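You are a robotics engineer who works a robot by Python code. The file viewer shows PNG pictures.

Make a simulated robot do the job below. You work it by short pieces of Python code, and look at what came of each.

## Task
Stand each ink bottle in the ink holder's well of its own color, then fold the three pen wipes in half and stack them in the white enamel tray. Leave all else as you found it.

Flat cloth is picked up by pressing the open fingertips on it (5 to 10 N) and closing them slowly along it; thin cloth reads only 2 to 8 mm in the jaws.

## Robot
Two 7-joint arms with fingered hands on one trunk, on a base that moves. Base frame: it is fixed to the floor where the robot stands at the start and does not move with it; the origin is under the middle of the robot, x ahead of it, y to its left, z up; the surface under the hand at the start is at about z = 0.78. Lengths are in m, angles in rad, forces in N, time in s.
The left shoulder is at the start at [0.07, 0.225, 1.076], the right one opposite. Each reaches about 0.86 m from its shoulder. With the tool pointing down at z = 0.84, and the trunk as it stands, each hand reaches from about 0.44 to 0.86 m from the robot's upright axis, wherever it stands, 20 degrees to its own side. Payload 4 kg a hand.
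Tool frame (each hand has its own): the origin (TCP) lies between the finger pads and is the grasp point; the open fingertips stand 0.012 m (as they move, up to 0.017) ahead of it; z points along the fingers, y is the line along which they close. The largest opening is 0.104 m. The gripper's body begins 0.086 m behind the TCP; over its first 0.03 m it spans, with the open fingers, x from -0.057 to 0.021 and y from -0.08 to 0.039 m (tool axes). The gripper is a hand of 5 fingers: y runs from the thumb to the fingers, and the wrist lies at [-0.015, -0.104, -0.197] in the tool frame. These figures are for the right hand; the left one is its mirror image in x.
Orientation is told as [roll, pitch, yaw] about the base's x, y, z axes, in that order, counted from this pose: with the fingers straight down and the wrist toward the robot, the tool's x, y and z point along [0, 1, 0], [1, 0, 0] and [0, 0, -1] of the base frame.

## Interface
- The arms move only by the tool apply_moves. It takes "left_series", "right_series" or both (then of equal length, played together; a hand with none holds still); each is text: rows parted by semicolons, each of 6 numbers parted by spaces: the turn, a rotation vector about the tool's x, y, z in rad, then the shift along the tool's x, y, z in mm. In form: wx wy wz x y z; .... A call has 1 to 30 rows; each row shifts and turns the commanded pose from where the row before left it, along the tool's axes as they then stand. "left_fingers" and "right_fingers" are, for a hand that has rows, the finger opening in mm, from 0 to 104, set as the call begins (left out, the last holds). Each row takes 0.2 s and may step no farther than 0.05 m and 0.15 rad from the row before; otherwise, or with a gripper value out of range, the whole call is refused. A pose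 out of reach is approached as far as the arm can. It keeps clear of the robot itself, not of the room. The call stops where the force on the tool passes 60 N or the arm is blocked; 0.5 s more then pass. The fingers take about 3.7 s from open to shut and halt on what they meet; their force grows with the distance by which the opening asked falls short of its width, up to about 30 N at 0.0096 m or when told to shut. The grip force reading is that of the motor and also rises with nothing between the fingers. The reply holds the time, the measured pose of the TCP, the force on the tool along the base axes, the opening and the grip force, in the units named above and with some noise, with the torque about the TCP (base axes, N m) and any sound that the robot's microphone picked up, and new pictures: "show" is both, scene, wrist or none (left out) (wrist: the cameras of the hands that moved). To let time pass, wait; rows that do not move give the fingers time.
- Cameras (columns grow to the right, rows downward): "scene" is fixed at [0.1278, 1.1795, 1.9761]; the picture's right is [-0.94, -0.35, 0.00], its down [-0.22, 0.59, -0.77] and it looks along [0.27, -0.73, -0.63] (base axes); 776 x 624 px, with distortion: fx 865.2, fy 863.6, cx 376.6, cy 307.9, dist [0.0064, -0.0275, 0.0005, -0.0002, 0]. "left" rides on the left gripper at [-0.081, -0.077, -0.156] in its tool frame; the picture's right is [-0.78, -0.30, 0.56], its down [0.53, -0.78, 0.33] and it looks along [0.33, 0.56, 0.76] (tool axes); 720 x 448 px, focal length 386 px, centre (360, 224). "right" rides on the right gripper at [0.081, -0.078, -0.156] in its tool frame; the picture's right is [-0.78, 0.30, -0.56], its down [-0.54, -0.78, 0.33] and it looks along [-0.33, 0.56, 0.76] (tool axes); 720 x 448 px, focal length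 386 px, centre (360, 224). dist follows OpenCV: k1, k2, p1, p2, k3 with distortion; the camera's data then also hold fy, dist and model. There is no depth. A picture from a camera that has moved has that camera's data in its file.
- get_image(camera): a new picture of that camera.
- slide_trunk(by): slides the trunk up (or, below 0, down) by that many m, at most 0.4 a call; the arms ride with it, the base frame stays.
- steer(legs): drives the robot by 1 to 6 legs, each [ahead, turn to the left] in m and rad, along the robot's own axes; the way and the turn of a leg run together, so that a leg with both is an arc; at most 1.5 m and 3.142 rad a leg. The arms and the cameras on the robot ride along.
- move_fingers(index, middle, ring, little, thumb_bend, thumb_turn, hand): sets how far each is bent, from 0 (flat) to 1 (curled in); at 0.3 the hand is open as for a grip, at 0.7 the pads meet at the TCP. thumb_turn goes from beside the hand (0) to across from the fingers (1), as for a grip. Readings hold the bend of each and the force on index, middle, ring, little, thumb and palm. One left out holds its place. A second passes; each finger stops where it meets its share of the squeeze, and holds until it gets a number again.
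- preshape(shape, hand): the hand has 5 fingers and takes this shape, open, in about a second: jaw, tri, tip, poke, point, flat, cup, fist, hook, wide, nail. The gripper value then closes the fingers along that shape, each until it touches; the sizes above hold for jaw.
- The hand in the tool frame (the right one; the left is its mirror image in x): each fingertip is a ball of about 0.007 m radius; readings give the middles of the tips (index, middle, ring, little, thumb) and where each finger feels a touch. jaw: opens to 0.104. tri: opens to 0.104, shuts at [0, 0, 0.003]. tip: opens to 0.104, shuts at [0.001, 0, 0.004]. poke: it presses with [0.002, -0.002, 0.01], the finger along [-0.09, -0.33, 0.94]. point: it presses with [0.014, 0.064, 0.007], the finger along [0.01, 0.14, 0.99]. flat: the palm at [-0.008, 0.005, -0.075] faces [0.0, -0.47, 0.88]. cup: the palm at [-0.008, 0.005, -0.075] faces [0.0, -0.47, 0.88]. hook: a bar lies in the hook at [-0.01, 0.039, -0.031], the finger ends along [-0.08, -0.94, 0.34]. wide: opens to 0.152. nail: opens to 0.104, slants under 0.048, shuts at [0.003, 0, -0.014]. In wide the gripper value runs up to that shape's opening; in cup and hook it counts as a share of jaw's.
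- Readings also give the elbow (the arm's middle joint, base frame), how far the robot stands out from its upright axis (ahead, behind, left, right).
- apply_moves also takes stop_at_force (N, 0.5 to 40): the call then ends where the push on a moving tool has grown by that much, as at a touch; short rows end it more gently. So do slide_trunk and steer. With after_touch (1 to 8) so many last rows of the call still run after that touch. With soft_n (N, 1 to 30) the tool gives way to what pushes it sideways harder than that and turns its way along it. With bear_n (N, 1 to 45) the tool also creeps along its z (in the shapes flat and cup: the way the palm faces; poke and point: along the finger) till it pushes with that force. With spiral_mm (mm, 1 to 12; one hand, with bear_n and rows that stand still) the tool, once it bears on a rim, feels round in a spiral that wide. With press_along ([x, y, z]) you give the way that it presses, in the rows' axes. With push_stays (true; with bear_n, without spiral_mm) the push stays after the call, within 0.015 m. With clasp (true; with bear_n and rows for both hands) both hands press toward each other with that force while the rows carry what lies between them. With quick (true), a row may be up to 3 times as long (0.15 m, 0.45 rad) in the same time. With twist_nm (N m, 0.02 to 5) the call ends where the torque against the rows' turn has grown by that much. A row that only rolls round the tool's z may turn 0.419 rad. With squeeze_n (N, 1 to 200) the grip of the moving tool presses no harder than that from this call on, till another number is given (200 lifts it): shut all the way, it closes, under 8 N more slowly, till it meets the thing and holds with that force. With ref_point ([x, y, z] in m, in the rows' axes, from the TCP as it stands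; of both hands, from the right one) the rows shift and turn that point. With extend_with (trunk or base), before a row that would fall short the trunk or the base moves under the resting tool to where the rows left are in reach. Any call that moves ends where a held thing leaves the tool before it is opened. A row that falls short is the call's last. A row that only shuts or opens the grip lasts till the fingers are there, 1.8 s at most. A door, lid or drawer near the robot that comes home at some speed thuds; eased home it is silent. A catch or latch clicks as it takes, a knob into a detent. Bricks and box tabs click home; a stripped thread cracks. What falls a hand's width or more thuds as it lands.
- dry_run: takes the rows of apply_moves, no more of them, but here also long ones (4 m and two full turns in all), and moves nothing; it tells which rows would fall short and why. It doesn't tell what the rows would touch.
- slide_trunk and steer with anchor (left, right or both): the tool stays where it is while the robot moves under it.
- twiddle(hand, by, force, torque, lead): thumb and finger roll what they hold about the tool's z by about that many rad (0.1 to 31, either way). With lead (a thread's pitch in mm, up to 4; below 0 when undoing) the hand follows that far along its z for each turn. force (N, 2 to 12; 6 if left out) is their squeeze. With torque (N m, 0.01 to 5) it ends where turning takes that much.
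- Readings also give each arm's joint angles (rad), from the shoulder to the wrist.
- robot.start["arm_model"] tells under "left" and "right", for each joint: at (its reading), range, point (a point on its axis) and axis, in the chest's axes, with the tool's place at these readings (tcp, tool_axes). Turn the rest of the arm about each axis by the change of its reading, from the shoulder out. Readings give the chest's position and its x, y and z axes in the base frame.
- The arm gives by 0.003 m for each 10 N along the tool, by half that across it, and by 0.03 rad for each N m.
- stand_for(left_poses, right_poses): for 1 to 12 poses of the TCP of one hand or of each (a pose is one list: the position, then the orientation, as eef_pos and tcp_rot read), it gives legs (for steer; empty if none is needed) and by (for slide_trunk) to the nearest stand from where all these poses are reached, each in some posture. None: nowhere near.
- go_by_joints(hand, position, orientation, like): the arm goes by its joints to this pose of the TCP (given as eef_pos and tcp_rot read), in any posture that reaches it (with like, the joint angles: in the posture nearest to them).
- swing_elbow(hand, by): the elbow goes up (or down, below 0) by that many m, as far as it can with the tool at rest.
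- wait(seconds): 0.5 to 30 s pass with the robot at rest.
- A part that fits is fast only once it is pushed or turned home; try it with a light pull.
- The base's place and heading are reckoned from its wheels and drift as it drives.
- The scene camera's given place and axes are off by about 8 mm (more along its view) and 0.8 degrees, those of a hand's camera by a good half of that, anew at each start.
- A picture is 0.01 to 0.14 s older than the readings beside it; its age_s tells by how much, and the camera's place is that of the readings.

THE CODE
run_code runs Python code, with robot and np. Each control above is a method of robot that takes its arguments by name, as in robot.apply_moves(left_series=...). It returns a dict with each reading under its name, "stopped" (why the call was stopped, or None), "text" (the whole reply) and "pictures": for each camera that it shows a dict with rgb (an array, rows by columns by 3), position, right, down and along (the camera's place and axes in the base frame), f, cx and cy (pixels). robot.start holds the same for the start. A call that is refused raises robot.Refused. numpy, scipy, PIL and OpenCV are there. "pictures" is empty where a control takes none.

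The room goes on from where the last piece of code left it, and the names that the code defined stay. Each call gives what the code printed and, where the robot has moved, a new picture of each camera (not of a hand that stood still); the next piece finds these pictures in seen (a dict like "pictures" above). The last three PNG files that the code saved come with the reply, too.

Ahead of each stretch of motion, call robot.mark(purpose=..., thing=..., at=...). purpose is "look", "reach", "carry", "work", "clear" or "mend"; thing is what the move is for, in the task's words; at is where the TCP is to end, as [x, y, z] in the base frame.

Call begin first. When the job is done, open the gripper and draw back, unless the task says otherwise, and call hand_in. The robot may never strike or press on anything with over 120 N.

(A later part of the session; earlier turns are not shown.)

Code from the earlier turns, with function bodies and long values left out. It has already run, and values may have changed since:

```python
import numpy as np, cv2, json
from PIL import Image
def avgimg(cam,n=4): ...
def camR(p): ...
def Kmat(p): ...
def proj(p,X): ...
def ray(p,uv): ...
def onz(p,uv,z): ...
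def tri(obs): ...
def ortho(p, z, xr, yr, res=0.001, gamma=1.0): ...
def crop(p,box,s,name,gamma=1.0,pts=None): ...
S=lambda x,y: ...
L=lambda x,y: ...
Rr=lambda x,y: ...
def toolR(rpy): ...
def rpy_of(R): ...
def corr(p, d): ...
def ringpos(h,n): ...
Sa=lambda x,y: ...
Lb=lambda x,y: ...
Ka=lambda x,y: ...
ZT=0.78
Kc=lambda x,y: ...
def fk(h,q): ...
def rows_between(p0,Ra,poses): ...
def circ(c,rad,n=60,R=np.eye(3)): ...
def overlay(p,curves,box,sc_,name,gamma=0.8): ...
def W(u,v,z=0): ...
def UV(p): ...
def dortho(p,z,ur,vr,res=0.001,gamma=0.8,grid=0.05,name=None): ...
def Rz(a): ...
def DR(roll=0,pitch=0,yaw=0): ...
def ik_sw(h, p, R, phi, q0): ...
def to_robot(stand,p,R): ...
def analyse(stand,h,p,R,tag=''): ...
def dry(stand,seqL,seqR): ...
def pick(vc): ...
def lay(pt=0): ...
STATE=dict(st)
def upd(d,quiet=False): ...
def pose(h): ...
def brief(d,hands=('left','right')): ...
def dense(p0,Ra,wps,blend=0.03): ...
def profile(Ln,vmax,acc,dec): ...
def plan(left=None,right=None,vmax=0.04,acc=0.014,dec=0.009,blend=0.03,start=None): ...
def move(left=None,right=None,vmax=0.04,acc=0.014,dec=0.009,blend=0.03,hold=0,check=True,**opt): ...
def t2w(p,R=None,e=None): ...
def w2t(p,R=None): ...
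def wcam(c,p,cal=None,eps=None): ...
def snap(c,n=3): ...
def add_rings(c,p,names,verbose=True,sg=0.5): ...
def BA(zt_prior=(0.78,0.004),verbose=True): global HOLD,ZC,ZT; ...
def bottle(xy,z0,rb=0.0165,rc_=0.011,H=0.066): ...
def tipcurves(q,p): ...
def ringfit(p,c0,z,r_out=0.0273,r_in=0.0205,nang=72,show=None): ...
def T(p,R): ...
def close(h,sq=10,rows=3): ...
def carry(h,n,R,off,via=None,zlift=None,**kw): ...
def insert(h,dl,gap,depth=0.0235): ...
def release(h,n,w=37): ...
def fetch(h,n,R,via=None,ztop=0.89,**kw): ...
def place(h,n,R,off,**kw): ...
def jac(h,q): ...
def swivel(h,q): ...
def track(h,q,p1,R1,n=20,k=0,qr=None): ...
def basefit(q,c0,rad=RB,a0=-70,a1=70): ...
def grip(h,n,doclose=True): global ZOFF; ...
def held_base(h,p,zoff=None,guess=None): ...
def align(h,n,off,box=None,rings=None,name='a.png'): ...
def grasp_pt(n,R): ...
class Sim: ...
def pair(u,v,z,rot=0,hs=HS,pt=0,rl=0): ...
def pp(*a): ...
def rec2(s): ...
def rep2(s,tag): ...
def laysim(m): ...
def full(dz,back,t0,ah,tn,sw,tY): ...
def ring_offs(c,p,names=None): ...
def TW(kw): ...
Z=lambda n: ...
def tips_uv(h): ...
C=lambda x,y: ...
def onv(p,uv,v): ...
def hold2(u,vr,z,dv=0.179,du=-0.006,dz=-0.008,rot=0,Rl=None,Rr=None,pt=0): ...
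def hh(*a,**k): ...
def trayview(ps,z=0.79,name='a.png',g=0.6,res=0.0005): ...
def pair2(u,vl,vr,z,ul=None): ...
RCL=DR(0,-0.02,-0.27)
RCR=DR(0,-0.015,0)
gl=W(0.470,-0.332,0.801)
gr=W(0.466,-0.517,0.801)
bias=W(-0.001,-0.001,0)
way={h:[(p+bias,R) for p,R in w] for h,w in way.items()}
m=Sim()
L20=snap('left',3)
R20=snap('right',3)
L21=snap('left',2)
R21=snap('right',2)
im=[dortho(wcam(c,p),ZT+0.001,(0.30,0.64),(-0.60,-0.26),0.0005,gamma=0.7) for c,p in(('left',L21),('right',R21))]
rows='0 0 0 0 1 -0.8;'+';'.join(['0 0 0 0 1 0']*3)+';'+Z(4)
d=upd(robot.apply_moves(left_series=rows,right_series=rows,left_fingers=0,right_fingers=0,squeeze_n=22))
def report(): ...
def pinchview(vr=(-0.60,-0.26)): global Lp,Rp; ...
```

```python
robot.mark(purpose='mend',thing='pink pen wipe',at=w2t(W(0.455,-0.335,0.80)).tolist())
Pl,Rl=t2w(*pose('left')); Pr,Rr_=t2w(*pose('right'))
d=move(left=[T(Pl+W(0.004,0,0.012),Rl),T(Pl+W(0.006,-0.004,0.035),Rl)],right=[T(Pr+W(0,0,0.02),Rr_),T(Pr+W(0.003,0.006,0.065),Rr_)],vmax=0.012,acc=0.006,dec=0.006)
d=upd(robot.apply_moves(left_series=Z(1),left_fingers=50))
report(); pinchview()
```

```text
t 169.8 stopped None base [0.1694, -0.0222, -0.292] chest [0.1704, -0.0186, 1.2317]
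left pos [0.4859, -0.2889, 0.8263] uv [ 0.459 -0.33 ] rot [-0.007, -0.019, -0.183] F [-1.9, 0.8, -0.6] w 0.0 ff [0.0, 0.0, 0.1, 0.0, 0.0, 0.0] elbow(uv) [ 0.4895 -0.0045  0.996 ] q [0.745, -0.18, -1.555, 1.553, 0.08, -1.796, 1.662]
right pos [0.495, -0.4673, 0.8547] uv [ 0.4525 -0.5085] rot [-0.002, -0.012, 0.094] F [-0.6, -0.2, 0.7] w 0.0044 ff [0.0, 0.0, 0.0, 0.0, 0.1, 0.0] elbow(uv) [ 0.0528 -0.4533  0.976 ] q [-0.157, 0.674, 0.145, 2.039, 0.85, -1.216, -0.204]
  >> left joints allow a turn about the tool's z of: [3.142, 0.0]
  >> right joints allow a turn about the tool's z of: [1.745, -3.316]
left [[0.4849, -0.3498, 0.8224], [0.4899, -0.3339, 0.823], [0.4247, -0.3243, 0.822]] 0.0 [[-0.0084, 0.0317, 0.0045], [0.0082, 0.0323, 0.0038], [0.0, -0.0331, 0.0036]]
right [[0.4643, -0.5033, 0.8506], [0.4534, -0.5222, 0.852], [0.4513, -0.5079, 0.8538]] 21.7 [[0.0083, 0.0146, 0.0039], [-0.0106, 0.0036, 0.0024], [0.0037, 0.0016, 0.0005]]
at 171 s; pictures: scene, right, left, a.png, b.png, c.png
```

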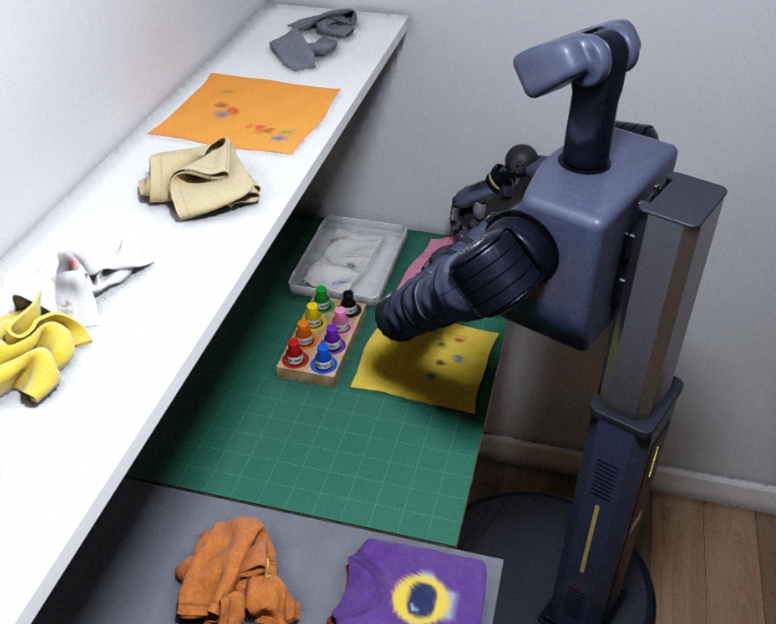

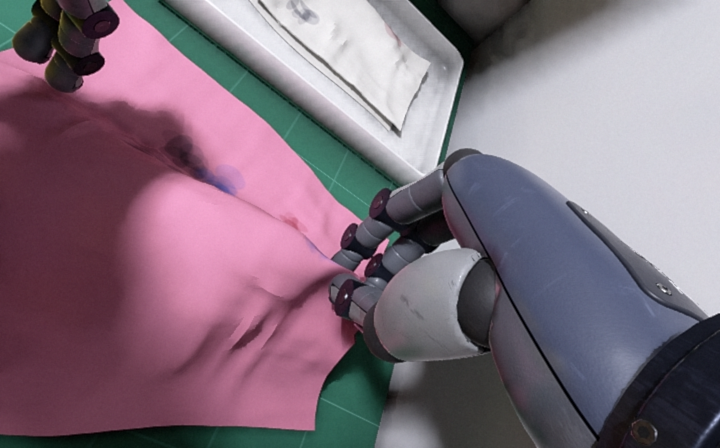

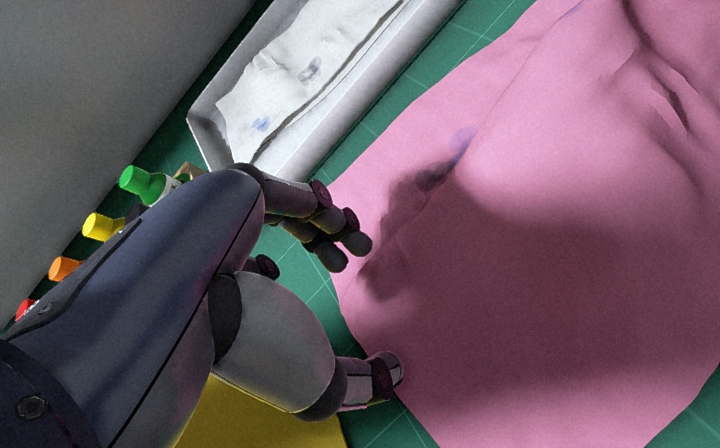

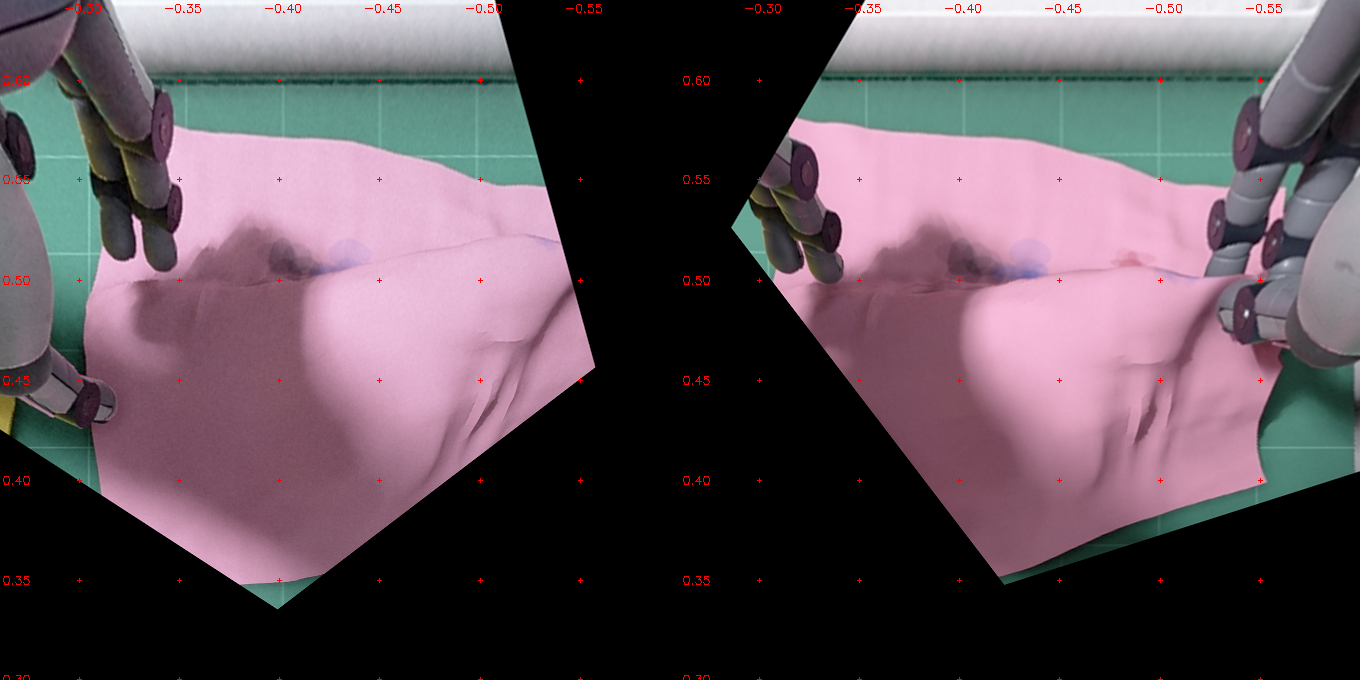

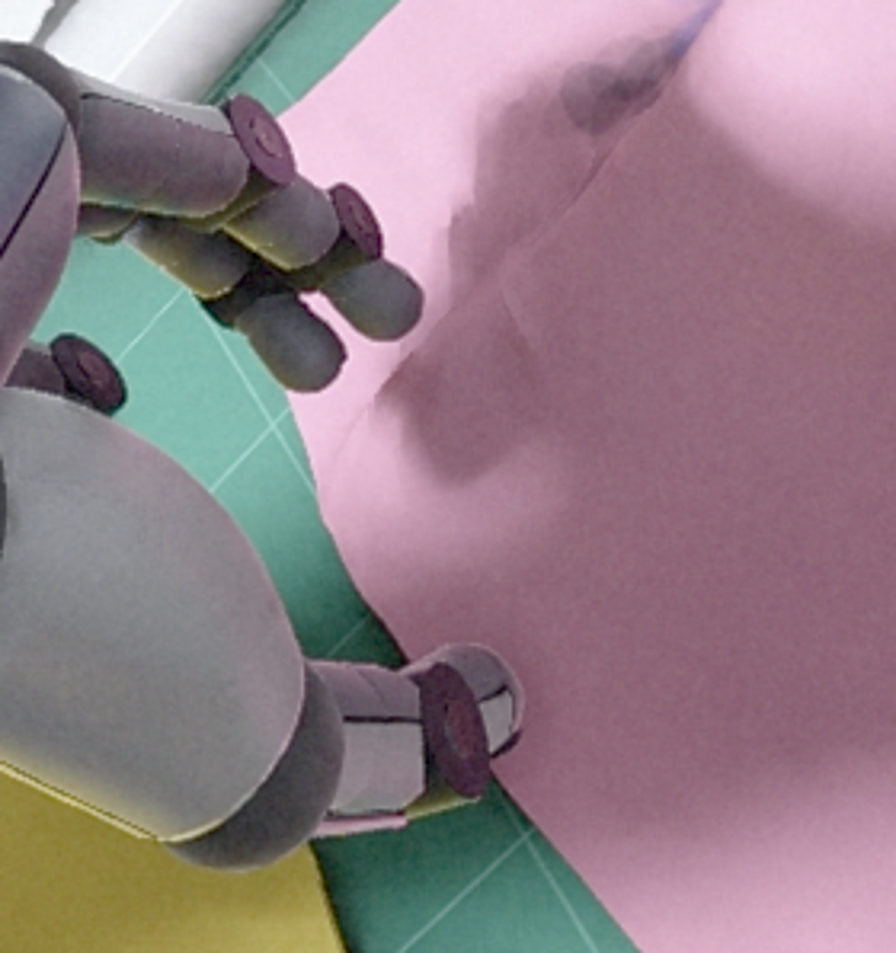

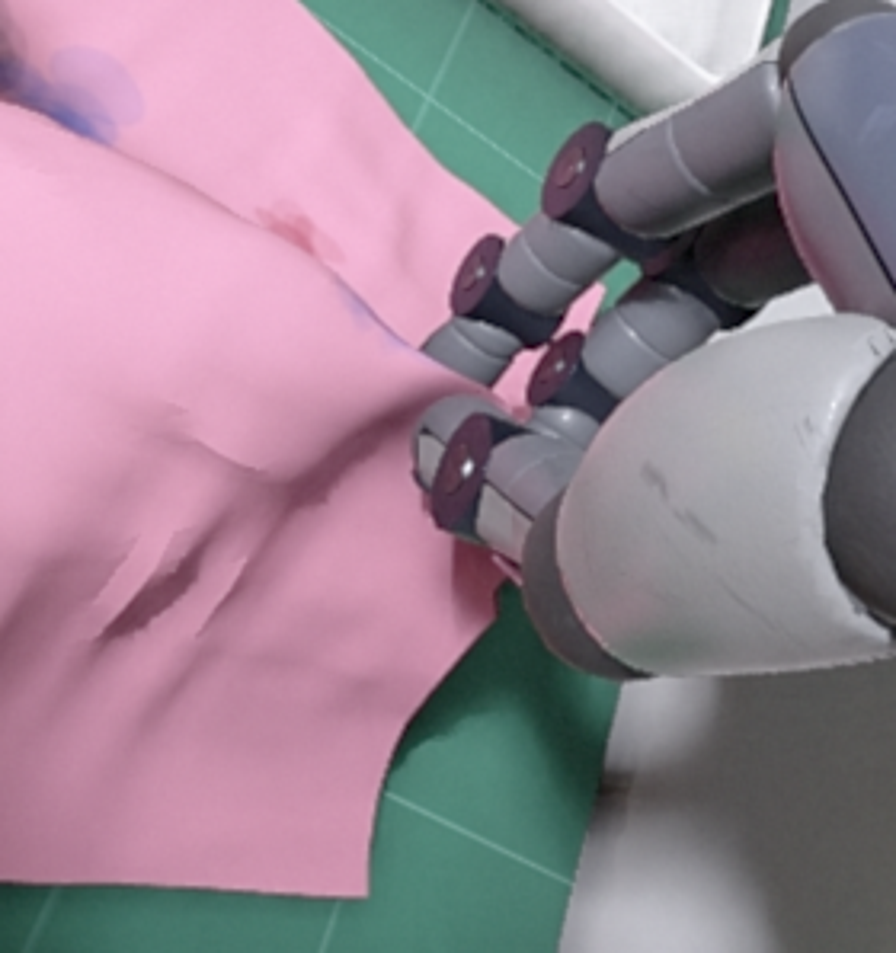

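```python
Pr,Rr_=t2w(*pose('right'))
d=move(right=[T(Pr+W(0,0.008,0.028),Rr_),T(Pr+W(0,0.021,0.052),Rr_)],vmax=0.012,acc=0.006,dec=0.006)
report(); pinchview(); Lq=snap('left',4); crop(Lq,(280,100,620,448),3.5,'b.png',0.7)
```

```text
t 172.9 stopped None base [0.1694, -0.0222, -0.292] chest [0.1705, -0.0186, 1.2319]
right pos [0.4927, -0.4469, 0.9065] uv [ 0.452 -0.488] rot [-0.002, -0.012, 0.094] F [0.8, 0.1, 0.2] w 0.0044 ff [0.0, 0.0, 0.1, 0.0, 0.0, 0.1] elbow(uv) [ 0.0618 -0.4651  0.981 ] q [-0.11, 0.702, 0.166, 2.178, 0.862, -1.361, -0.086]
  >> right joints allow a turn about the tool's z of: [1.396, -3.491]
left [[0.485, -0.3497, 0.8223], [0.49, -0.3338, 0.8229], [0.4248, -0.3242, 0.8219]] 0.0 [[-0.0084, 0.0317, 0.0045], [0.0082, 0.0323, 0.0038], [0.0, -0.0331, 0.0036]]
right [[0.464, -0.4826, 0.9028], [0.453, -0.5016, 0.9042], [0.4509, -0.4873, 0.906]] 22.1 [[0.0083, 0.0146, 0.0039], [-0.0106, 0.0036, 0.0024], [0.0037, 0.0016, 0.0005]]
at 173 s; pictures: scene, right, a.png, c.png, b.png
```

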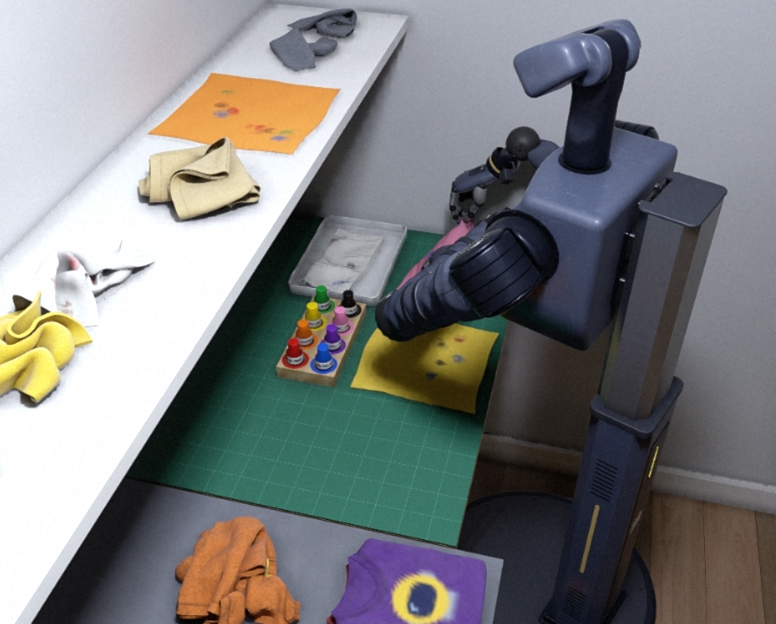

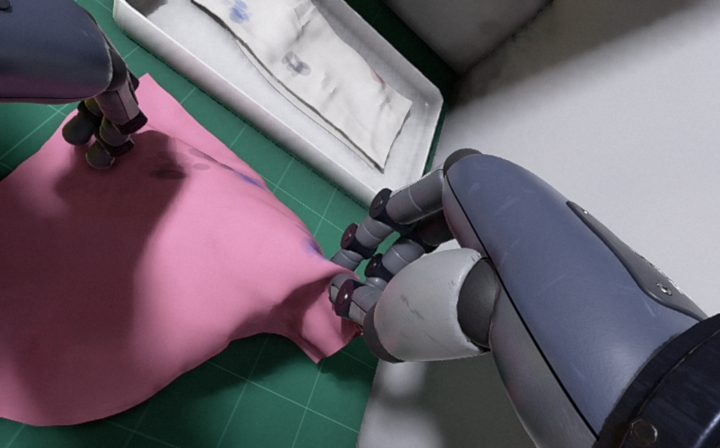

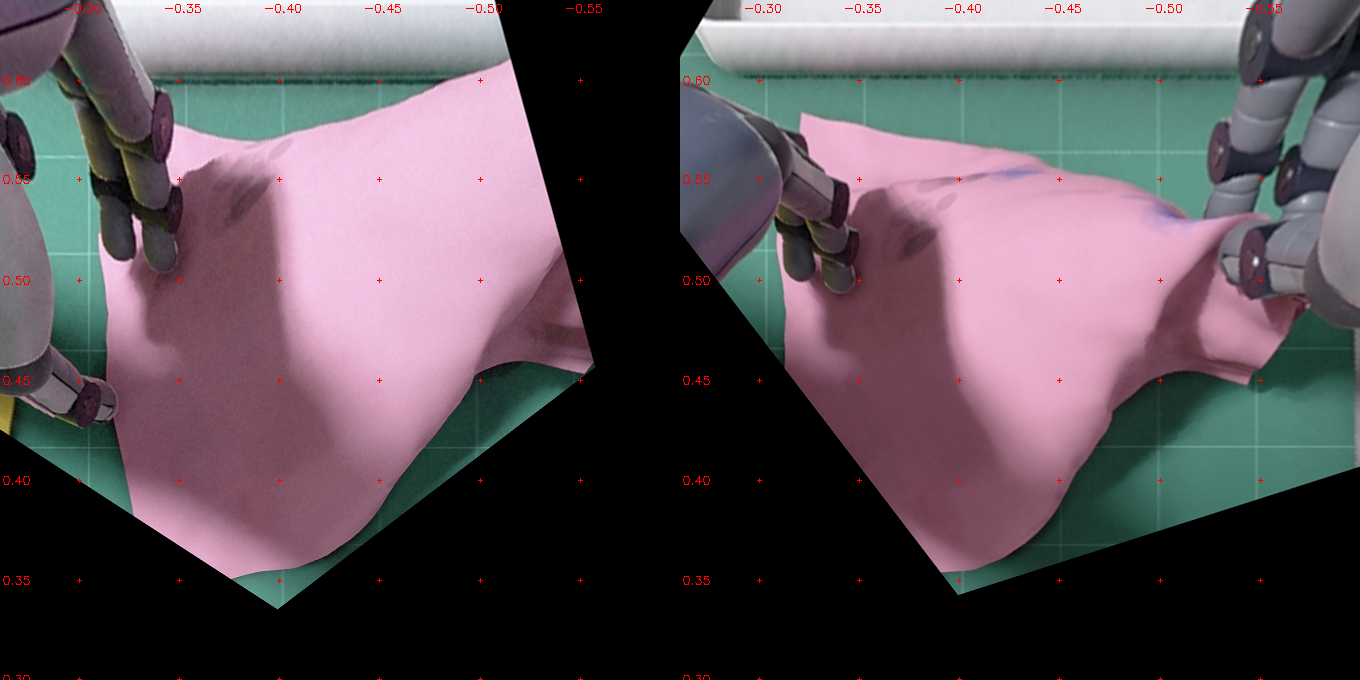

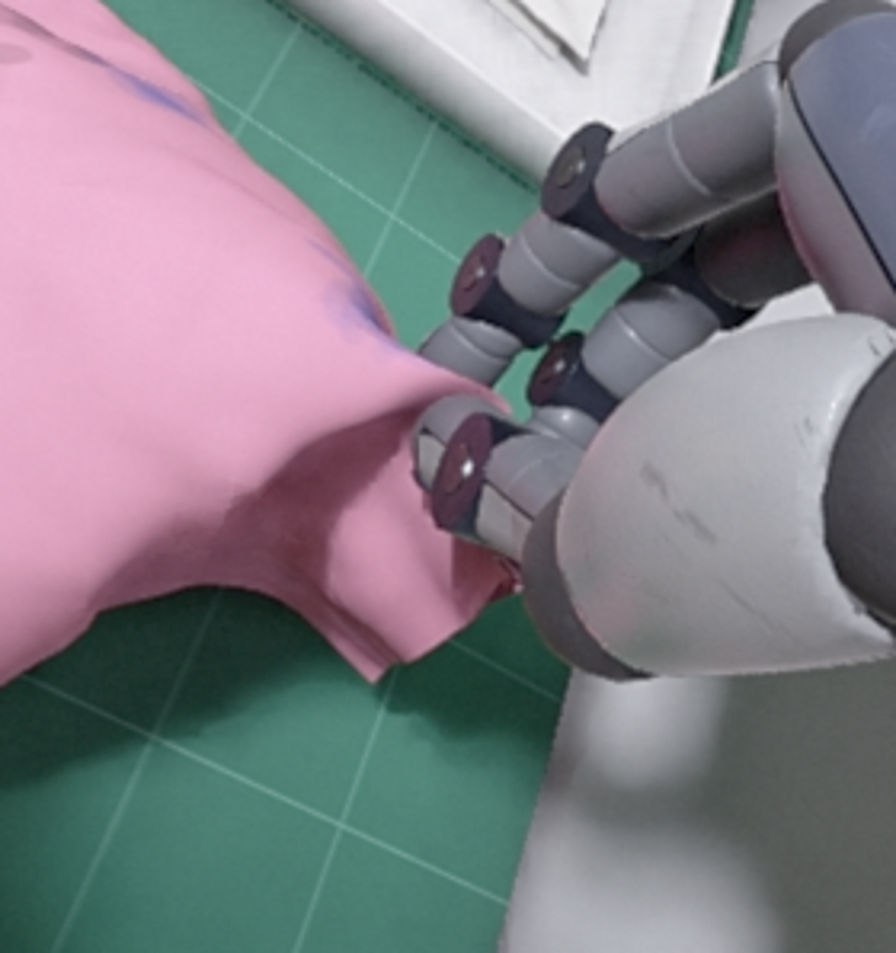

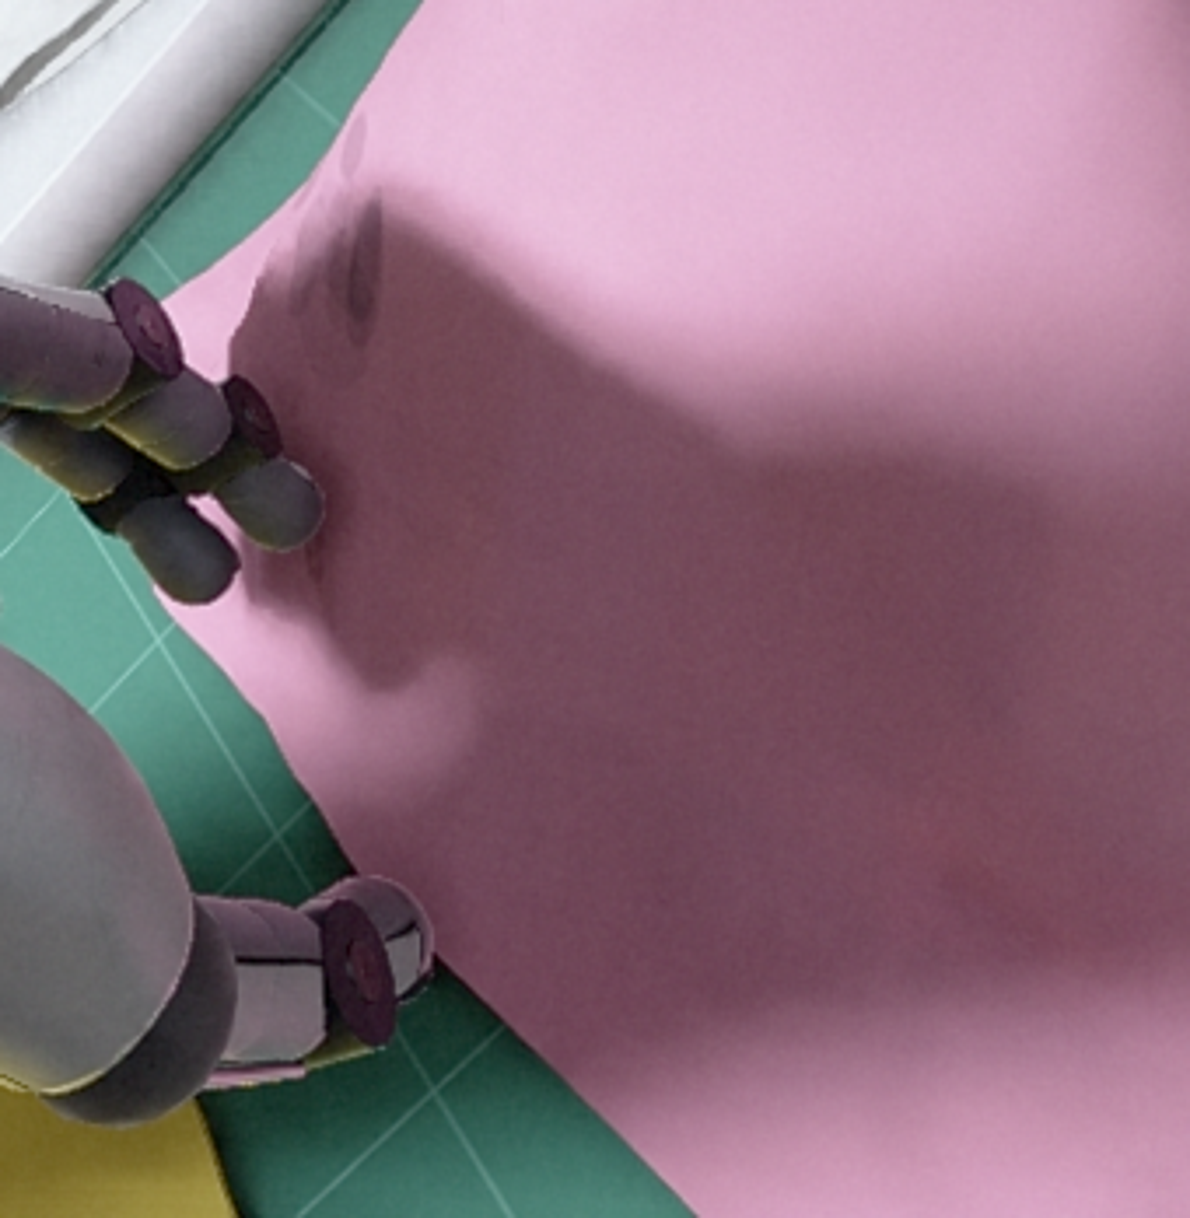

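```python
Pr,Rr_=t2w(*pose('right'))
d=move(right=[T(Pr+W(-0.004,-0.014,-0.028),Rr_),T(Pr+W(-0.008,-0.024,-0.058),Rr_)],vmax=0.012,acc=0.006,dec=0.006)
report(); pinchview(); Lq=snap('left',4); crop(Lq,(280,100,620,448),3.5,'b.png',0.7)
```

```text
t 174.7 stopped None base [0.1694, -0.0222, -0.292] chest [0.1704, -0.0186, 1.2319]
right pos [0.4866, -0.4712, 0.8484] uv [ 0.4438 -0.5117] rot [0.0, -0.012, 0.096] F [0.7, -0.7, -0.2] w 0.0044 ff [0.0, 0.0, 0.1, 0.0, 0.0, 0.0] elbow(uv) [ 0.0441 -0.4495  0.977 ] q [-0.194, 0.672, 0.169, 2.033, 0.862, -1.197, -0.232]
  >> right joints allow a turn about the tool's z of: [1.745, -3.316]
left [[0.4849, -0.3498, 0.8223], [0.4899, -0.3339, 0.8229], [0.4247, -0.3243, 0.8218]] 0.0 [[-0.0084, 0.0317, 0.0045], [0.0082, 0.0323, 0.0038], [0.0, -0.0331, 0.0036]]
right [[0.4557, -0.5063, 0.8447], [0.4448, -0.5253, 0.846], [0.4427, -0.511, 0.8479]] 22.1 [[0.0083, 0.0146, 0.0039], [-0.0106, 0.0036, 0.0024], [0.0037, 0.0016, 0.0005]]
at 175 s; pictures: scene, right, a.png, c.png, b.png
```

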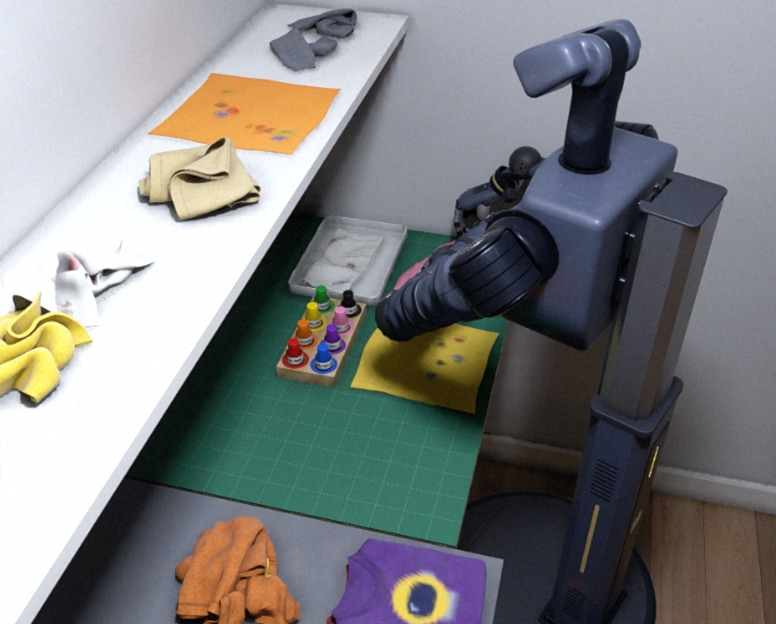

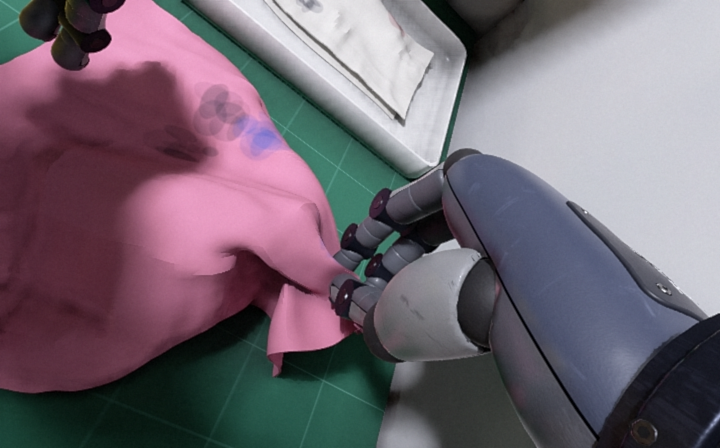

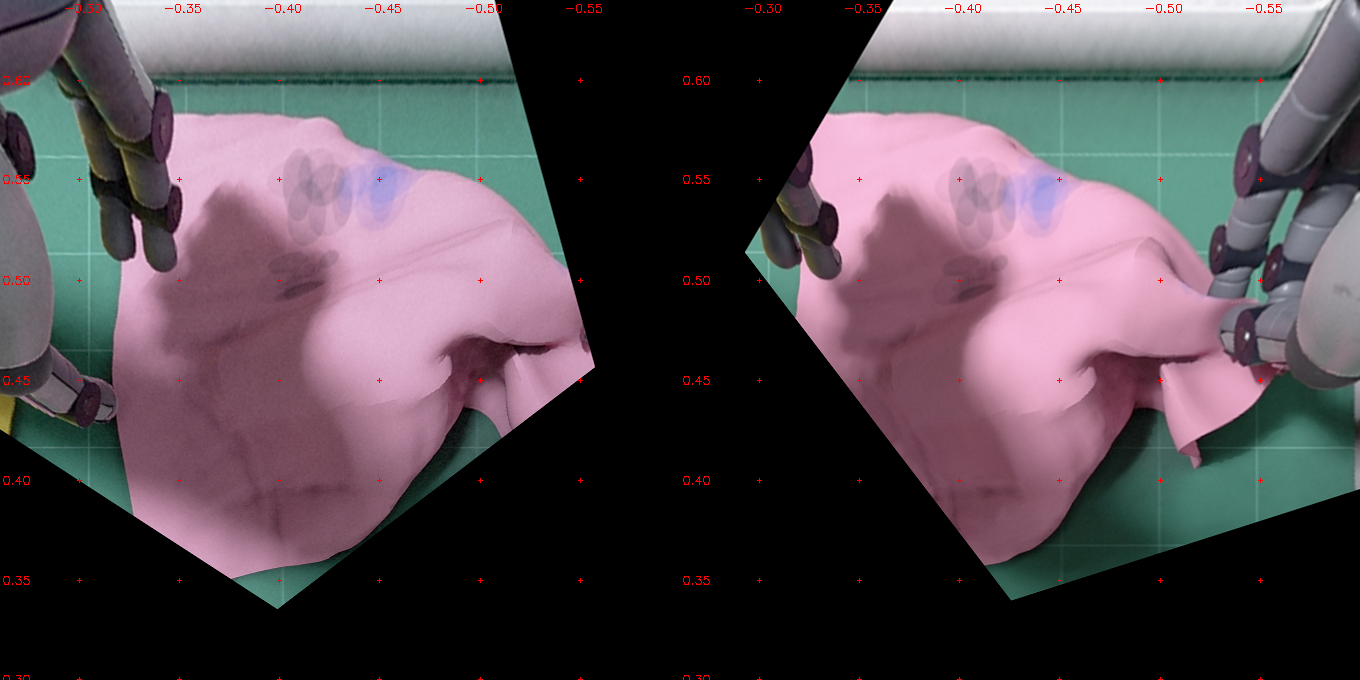

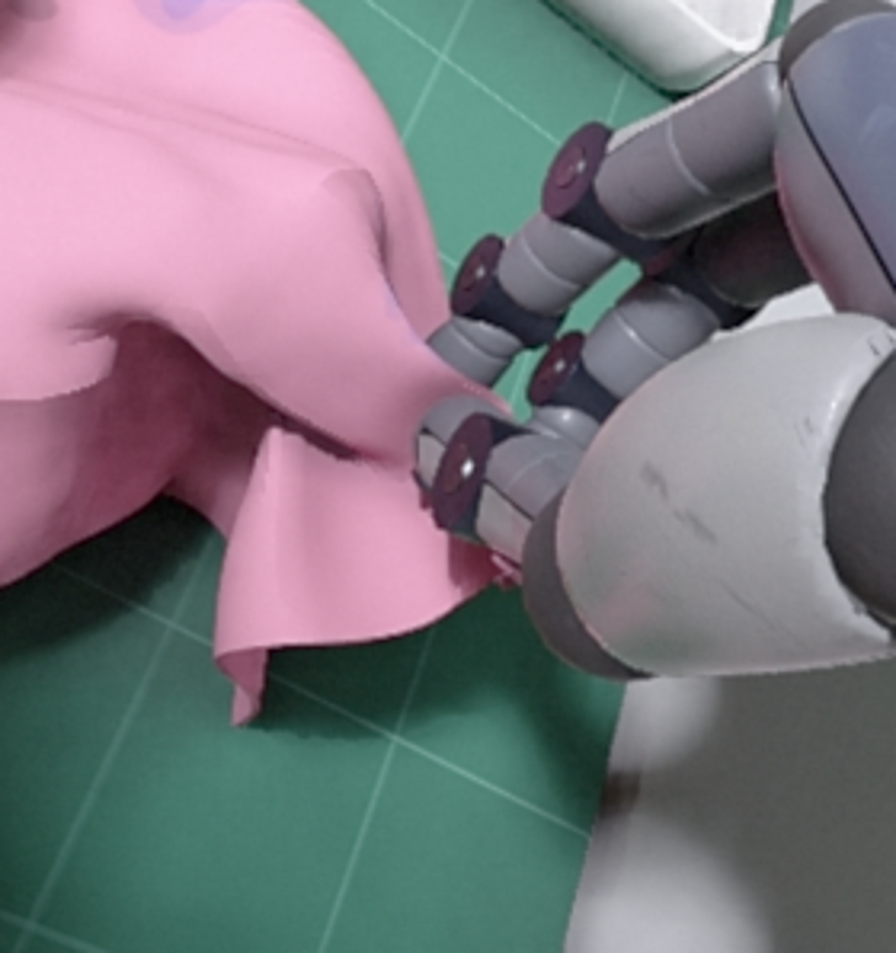

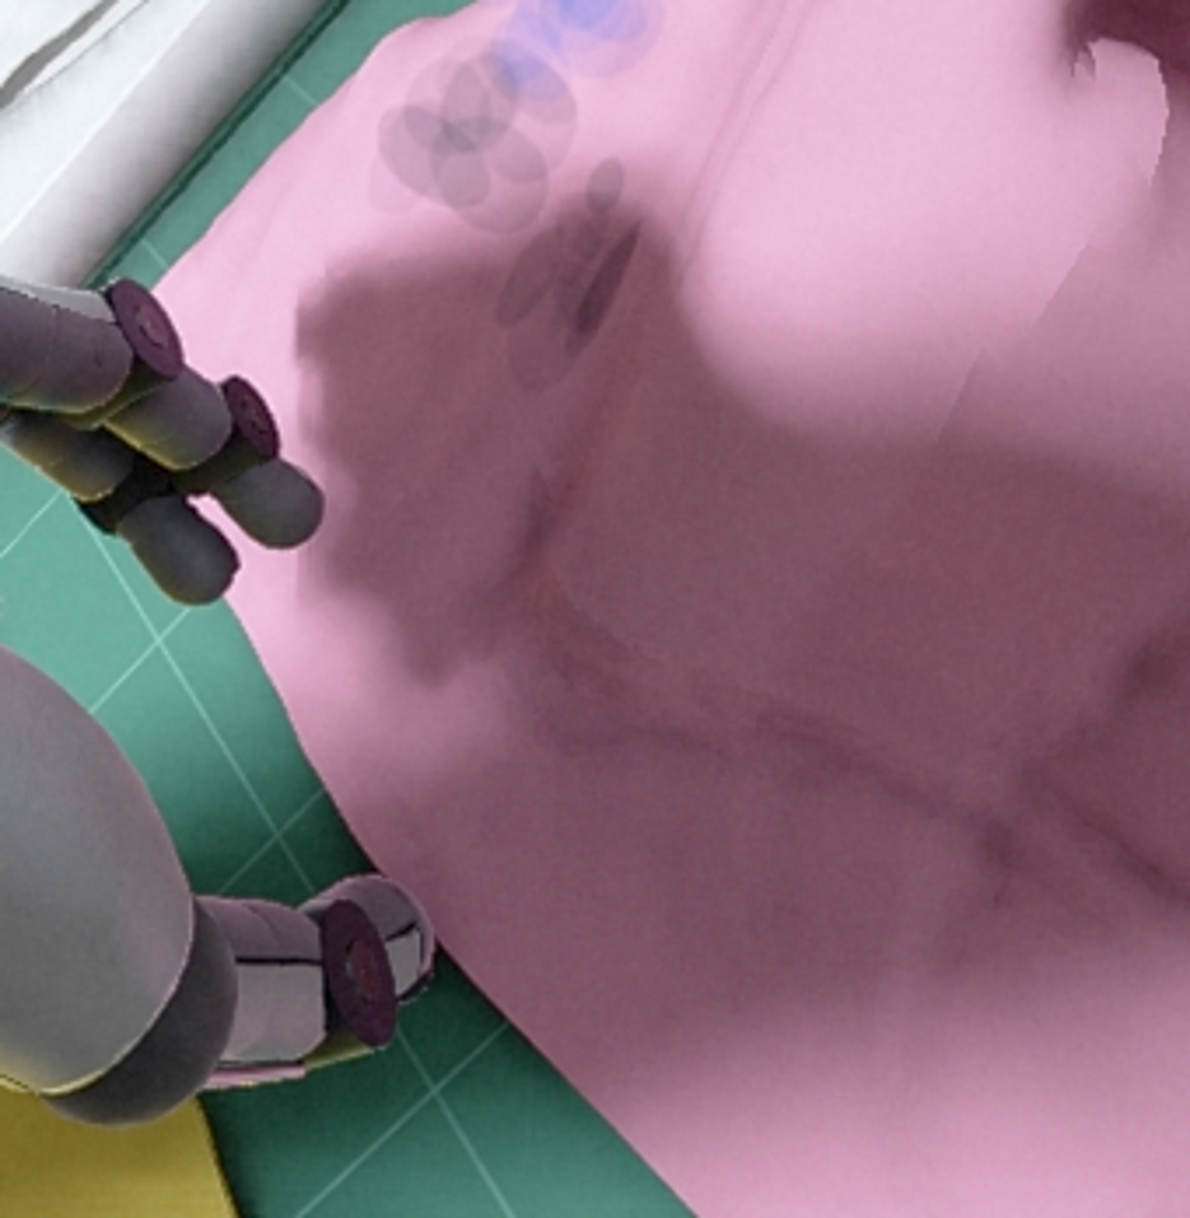

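```python
import inspect
report()
pinchview()
```

```text
left [[0.4849, -0.3498, 0.8223], [0.4899, -0.3339, 0.8229], [0.4247, -0.3243, 0.8218]] 0.0 [[-0.0084, 0.0317, 0.0045], [0.0082, 0.0323, 0.0038], [0.0, -0.0331, 0.0036]]
right [[0.4557, -0.5063, 0.8447], [0.4448, -0.5253, 0.846], [0.4427, -0.511, 0.8479]] 22.1 [[0.0083, 0.0146, 0.0039], [-0.0106, 0.0036, 0.0024], [0.0037, 0.0016, 0.0005]]
at 175 s; pictures: a.png, b.png, c.png
```

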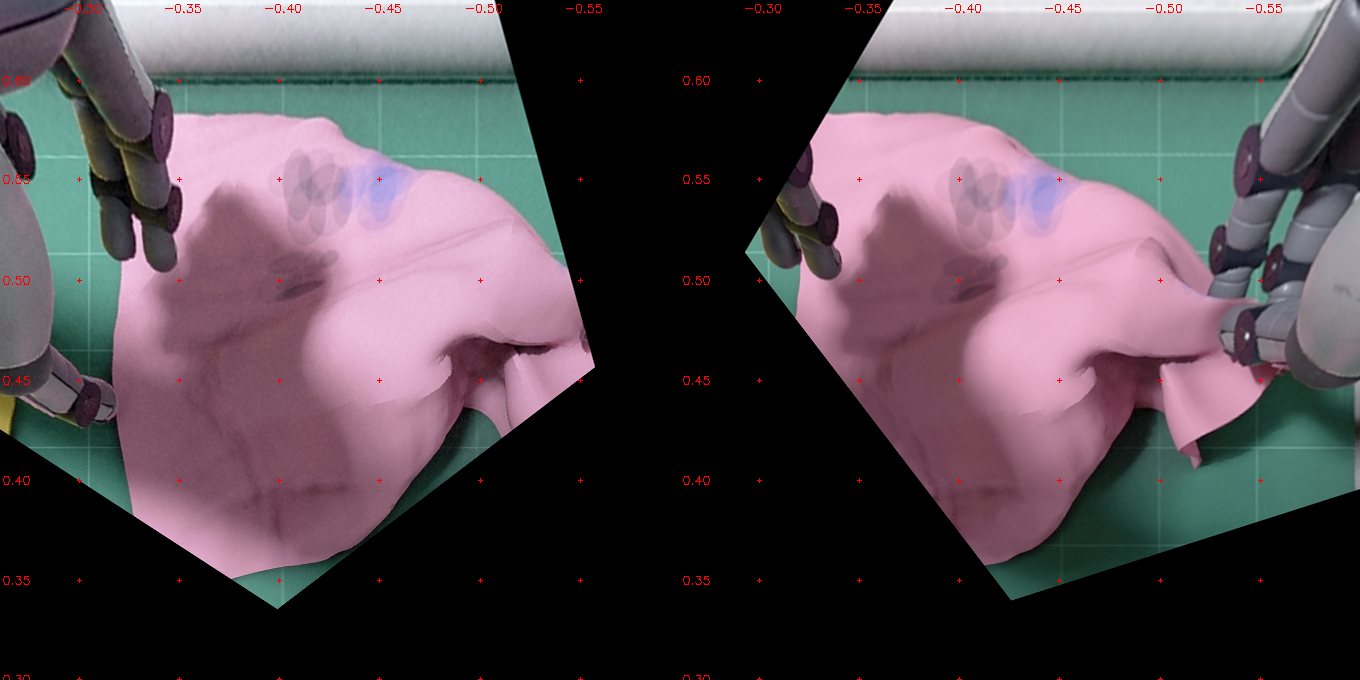

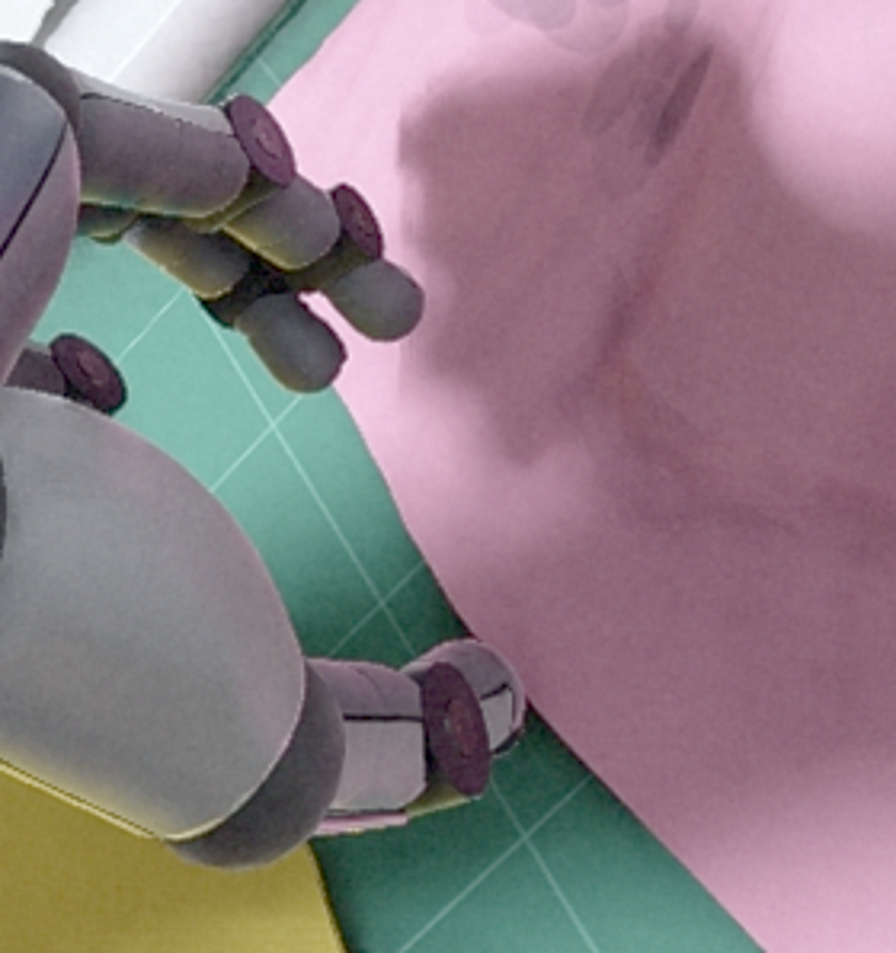

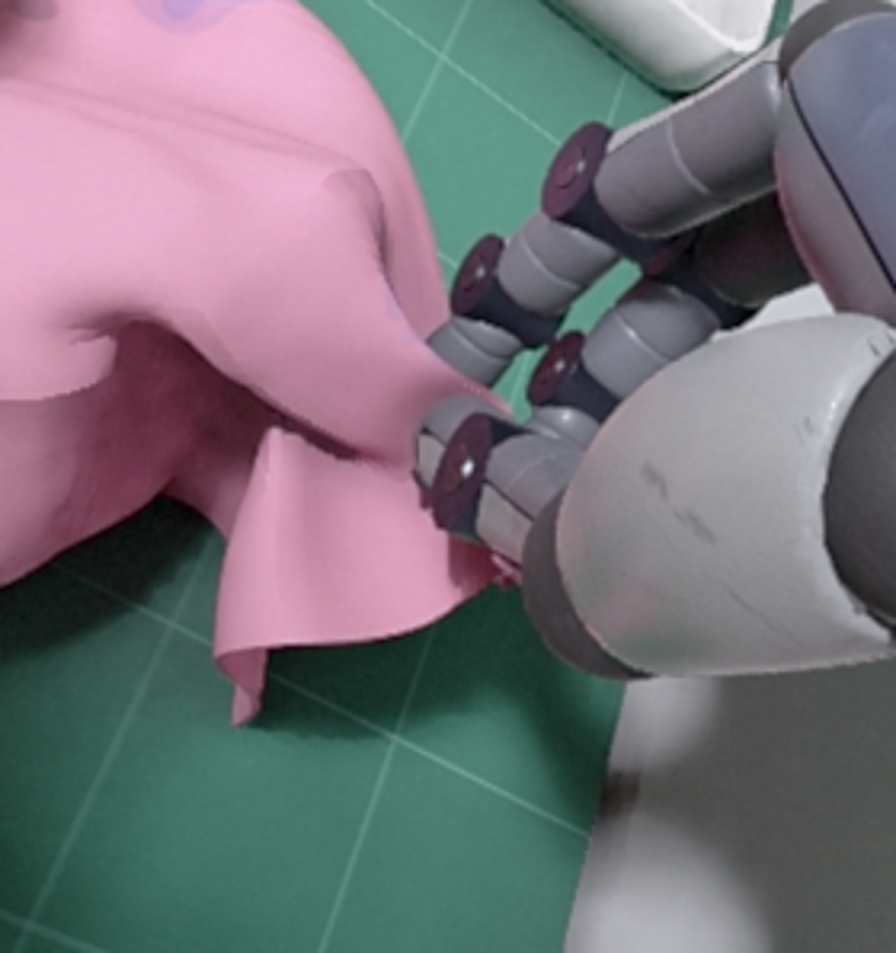

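```python
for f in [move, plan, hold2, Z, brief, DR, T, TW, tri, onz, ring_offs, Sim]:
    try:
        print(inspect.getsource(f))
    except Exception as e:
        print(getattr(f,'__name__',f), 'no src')
S=snap('scene',3)
crop(S,(300,180,776,520),3,'a.png',0.8)
crop(Lp,(0,0,720,448),1.8,'b.png',0.7)
crop(Rp,(0,0,720,448),1.8,'c.png',0.7)
```

```text
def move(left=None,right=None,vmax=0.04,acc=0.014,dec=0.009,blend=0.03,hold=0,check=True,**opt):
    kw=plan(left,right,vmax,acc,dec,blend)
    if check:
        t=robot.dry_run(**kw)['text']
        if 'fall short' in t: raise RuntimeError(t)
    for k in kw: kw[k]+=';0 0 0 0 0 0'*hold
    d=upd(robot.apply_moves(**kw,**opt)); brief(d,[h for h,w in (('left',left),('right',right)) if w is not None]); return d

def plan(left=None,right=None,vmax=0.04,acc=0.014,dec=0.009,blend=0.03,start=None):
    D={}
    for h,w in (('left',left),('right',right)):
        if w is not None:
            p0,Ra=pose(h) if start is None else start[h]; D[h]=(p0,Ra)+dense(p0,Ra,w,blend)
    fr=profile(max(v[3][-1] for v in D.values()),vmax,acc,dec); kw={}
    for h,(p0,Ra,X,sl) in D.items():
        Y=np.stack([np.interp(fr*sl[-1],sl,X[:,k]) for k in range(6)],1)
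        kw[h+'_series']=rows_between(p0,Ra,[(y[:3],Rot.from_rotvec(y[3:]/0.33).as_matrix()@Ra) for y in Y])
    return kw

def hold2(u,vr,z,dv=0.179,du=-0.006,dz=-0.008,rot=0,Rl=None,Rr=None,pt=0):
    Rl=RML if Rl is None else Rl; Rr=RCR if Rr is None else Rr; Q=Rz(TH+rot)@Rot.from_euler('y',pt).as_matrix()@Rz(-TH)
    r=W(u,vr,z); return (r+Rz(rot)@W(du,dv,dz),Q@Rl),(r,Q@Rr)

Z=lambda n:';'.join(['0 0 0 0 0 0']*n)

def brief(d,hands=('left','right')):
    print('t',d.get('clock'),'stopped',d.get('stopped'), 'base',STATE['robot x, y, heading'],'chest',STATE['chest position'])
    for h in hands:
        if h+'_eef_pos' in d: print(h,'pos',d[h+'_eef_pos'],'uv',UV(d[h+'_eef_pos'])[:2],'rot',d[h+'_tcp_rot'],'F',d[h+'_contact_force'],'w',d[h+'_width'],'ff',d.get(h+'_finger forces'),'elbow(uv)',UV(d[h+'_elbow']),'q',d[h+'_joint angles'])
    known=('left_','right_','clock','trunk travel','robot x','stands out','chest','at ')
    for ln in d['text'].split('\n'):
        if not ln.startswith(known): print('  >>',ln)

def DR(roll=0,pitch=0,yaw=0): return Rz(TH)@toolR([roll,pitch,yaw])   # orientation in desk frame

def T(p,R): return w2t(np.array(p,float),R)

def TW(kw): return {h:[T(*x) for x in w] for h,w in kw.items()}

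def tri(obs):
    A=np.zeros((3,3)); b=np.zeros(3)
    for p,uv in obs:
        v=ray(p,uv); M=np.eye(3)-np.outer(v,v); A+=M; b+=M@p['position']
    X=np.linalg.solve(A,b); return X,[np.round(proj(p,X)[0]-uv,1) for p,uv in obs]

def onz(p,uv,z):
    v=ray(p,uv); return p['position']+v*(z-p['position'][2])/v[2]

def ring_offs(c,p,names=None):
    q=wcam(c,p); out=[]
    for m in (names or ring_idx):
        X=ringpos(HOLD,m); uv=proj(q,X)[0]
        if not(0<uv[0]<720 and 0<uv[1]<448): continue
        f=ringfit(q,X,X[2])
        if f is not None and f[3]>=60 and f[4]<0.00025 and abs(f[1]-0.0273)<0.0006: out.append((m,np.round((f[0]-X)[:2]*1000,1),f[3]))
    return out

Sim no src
at 175 s; pictures: a.png, b.png, c.png
```

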